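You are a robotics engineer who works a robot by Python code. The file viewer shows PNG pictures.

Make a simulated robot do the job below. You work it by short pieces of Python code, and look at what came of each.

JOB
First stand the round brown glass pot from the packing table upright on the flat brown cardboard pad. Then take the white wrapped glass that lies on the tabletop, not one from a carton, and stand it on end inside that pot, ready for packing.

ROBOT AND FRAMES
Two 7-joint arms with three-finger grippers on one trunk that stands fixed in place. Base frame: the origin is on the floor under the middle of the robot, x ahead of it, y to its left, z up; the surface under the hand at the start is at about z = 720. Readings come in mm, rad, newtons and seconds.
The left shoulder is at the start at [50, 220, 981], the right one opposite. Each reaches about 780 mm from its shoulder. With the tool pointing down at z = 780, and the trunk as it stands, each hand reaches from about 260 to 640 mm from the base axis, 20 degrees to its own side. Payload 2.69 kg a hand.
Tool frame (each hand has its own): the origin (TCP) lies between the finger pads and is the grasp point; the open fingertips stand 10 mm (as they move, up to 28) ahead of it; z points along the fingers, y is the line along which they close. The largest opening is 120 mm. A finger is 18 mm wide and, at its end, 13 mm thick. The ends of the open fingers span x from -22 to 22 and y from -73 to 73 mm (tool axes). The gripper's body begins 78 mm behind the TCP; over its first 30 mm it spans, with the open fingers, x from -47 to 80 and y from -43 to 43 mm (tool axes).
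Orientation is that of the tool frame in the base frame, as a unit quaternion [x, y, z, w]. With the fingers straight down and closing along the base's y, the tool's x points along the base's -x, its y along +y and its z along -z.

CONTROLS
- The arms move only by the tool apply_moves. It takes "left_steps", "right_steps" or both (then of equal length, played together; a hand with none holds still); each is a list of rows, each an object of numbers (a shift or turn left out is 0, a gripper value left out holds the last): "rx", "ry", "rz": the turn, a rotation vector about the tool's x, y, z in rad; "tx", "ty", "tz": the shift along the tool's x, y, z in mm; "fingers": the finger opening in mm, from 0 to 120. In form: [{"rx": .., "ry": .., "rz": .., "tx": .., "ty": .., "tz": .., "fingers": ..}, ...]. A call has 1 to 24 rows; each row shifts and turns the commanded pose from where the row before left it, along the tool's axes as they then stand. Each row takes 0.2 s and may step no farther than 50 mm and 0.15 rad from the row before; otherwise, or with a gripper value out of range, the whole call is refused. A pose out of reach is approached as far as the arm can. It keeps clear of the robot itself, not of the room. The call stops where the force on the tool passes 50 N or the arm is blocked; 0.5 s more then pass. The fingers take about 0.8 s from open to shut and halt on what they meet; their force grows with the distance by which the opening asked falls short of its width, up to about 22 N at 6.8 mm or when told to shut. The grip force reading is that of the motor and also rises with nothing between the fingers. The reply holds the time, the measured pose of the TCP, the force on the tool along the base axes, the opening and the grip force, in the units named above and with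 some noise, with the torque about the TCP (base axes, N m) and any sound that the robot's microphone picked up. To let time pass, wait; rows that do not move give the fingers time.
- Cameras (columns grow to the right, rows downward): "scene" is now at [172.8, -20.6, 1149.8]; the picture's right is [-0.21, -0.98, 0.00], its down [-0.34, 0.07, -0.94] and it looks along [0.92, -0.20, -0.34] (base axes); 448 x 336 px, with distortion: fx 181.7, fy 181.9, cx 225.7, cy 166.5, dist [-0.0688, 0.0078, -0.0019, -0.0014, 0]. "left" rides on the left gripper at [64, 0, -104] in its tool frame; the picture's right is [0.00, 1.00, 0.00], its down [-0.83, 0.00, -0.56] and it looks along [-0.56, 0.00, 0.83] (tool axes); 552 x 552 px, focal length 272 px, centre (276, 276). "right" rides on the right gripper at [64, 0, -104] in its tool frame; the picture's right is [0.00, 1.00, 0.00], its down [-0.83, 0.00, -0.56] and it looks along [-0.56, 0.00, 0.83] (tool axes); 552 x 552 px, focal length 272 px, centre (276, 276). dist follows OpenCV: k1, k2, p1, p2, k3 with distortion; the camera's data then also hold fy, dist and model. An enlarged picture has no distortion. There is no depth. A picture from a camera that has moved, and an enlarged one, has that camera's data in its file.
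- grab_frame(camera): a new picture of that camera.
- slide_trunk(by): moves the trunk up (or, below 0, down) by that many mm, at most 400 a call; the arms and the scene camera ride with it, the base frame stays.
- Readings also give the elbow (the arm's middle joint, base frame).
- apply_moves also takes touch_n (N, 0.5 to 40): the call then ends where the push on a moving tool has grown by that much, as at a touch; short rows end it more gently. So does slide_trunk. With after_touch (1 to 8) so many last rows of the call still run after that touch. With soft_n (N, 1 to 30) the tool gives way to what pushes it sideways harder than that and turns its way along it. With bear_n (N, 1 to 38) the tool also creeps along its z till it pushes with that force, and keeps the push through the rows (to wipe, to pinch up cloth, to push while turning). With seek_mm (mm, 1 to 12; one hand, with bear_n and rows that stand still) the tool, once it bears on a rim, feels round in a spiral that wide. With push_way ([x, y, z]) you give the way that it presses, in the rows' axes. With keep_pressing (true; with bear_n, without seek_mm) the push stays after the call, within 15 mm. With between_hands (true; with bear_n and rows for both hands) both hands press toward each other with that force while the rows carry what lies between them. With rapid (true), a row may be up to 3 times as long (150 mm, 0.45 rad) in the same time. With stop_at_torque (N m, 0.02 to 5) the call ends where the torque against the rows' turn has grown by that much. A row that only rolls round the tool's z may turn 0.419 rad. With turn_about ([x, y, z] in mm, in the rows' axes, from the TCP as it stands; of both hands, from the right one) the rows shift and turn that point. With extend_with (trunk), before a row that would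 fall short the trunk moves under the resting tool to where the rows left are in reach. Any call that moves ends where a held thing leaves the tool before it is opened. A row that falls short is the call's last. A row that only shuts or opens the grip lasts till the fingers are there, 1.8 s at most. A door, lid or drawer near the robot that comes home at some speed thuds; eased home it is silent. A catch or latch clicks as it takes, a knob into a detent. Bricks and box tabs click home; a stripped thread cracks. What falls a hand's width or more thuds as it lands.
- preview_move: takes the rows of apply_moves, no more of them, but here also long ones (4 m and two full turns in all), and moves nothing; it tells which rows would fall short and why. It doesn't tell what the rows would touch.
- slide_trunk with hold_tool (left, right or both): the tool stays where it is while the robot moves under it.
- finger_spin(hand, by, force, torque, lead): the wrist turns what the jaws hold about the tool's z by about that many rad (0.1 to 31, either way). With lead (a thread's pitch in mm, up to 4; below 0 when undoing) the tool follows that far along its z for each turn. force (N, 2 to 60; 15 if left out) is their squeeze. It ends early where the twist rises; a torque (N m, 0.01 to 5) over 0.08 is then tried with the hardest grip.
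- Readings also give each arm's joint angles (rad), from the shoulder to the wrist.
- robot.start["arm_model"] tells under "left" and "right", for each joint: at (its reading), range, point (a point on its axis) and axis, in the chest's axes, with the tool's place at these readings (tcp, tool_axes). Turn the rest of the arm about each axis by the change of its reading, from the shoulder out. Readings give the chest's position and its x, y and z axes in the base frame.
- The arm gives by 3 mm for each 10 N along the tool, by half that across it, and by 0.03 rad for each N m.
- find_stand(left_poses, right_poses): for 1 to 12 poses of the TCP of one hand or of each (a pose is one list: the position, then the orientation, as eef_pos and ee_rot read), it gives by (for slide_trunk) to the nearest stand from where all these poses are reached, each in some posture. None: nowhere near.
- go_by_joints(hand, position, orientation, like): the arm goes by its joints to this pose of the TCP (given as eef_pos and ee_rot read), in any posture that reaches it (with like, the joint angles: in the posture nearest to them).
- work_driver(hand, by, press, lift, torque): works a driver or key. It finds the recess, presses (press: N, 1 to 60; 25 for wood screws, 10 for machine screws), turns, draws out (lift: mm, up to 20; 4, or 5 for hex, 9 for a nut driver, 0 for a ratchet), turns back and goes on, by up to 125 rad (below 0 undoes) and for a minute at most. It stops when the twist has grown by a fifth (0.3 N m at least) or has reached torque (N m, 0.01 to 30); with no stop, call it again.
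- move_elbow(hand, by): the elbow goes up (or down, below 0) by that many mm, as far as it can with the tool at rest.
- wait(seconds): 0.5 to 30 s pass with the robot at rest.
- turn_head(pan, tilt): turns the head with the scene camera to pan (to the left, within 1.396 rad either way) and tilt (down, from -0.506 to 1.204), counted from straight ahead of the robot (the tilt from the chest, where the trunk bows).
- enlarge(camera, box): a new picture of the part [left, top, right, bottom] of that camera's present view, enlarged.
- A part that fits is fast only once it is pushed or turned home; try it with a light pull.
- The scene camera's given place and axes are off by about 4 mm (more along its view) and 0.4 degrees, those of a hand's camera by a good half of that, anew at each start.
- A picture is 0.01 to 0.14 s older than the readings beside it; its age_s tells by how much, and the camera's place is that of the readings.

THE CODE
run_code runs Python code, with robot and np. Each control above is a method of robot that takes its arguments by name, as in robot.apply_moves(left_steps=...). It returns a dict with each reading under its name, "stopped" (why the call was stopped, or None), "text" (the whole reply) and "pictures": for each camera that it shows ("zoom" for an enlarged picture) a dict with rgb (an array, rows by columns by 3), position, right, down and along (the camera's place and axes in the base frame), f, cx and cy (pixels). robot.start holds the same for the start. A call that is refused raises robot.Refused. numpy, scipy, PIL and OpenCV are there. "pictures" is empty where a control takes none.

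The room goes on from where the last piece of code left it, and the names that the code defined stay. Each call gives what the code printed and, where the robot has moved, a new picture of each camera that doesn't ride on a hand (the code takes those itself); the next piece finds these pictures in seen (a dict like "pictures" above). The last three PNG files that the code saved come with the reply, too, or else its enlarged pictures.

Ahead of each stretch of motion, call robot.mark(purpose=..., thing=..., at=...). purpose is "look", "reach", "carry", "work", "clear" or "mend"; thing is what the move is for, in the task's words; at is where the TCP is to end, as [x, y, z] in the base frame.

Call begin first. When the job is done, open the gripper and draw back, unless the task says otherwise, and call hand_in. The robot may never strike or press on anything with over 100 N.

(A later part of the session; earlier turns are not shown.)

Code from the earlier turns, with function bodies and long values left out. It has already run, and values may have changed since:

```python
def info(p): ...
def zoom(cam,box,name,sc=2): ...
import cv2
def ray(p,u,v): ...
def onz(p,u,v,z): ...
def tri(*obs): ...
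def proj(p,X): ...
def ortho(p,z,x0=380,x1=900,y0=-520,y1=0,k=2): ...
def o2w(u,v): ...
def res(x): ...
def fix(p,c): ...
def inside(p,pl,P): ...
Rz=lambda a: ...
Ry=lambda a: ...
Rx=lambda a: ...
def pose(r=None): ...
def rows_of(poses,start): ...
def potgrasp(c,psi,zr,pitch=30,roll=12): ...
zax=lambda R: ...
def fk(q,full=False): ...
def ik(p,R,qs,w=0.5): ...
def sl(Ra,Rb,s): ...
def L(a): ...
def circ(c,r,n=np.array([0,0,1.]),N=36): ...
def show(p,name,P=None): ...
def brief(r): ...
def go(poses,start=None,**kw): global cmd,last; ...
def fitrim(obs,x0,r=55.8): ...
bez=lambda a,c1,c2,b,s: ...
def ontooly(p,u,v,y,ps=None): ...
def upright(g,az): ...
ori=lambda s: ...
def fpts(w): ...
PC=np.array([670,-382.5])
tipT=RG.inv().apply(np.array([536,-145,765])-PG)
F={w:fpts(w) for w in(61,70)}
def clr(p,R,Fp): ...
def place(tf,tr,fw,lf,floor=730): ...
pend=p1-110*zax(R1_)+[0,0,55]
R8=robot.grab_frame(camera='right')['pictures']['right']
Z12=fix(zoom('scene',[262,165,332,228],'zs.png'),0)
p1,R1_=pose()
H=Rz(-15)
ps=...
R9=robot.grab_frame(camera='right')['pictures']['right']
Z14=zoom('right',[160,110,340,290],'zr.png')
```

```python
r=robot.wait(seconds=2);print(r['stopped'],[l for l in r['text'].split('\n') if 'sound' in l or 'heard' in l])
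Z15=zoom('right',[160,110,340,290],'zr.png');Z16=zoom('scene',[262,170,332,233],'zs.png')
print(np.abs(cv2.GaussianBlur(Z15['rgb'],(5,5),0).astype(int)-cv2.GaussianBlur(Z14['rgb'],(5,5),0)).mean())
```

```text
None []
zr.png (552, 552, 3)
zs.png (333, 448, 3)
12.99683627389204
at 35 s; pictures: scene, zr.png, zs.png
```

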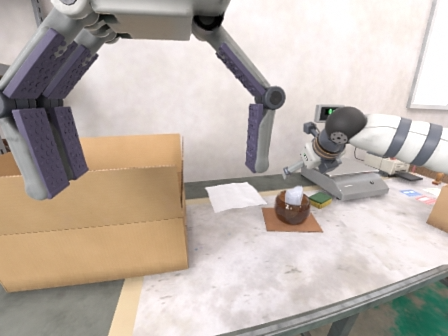

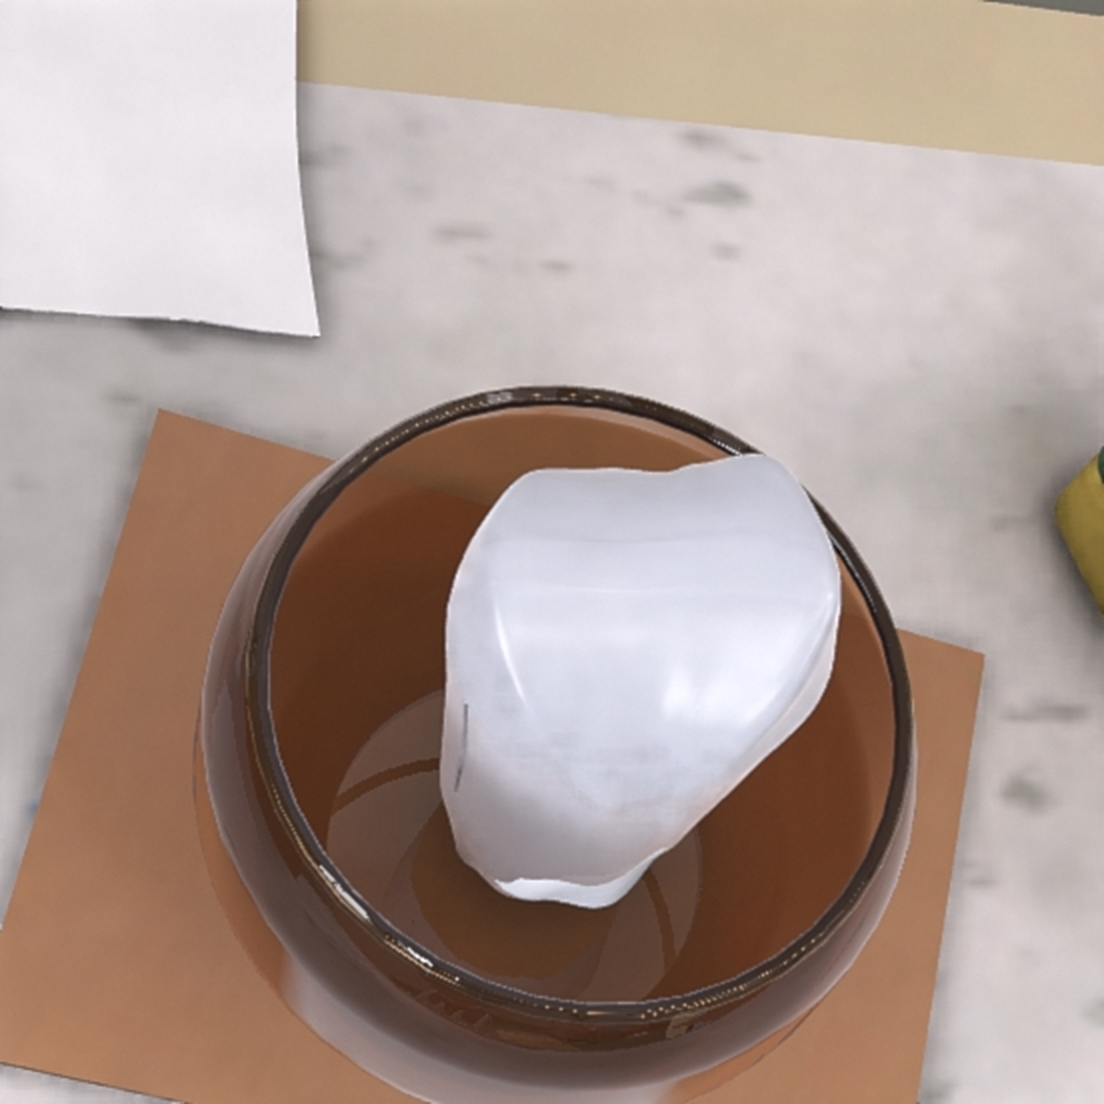

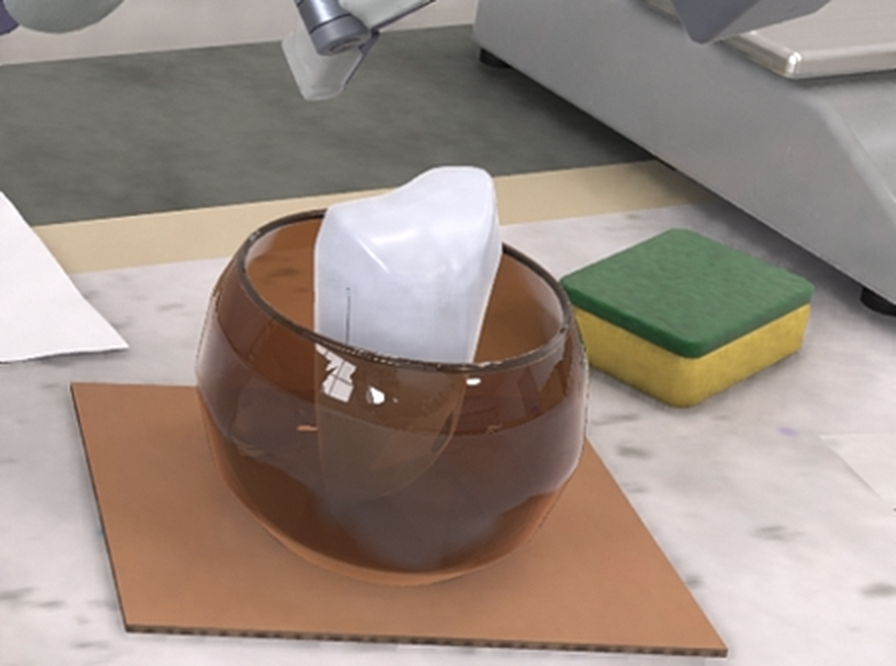

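Request:
hand_in()

```text
Handed in.
```

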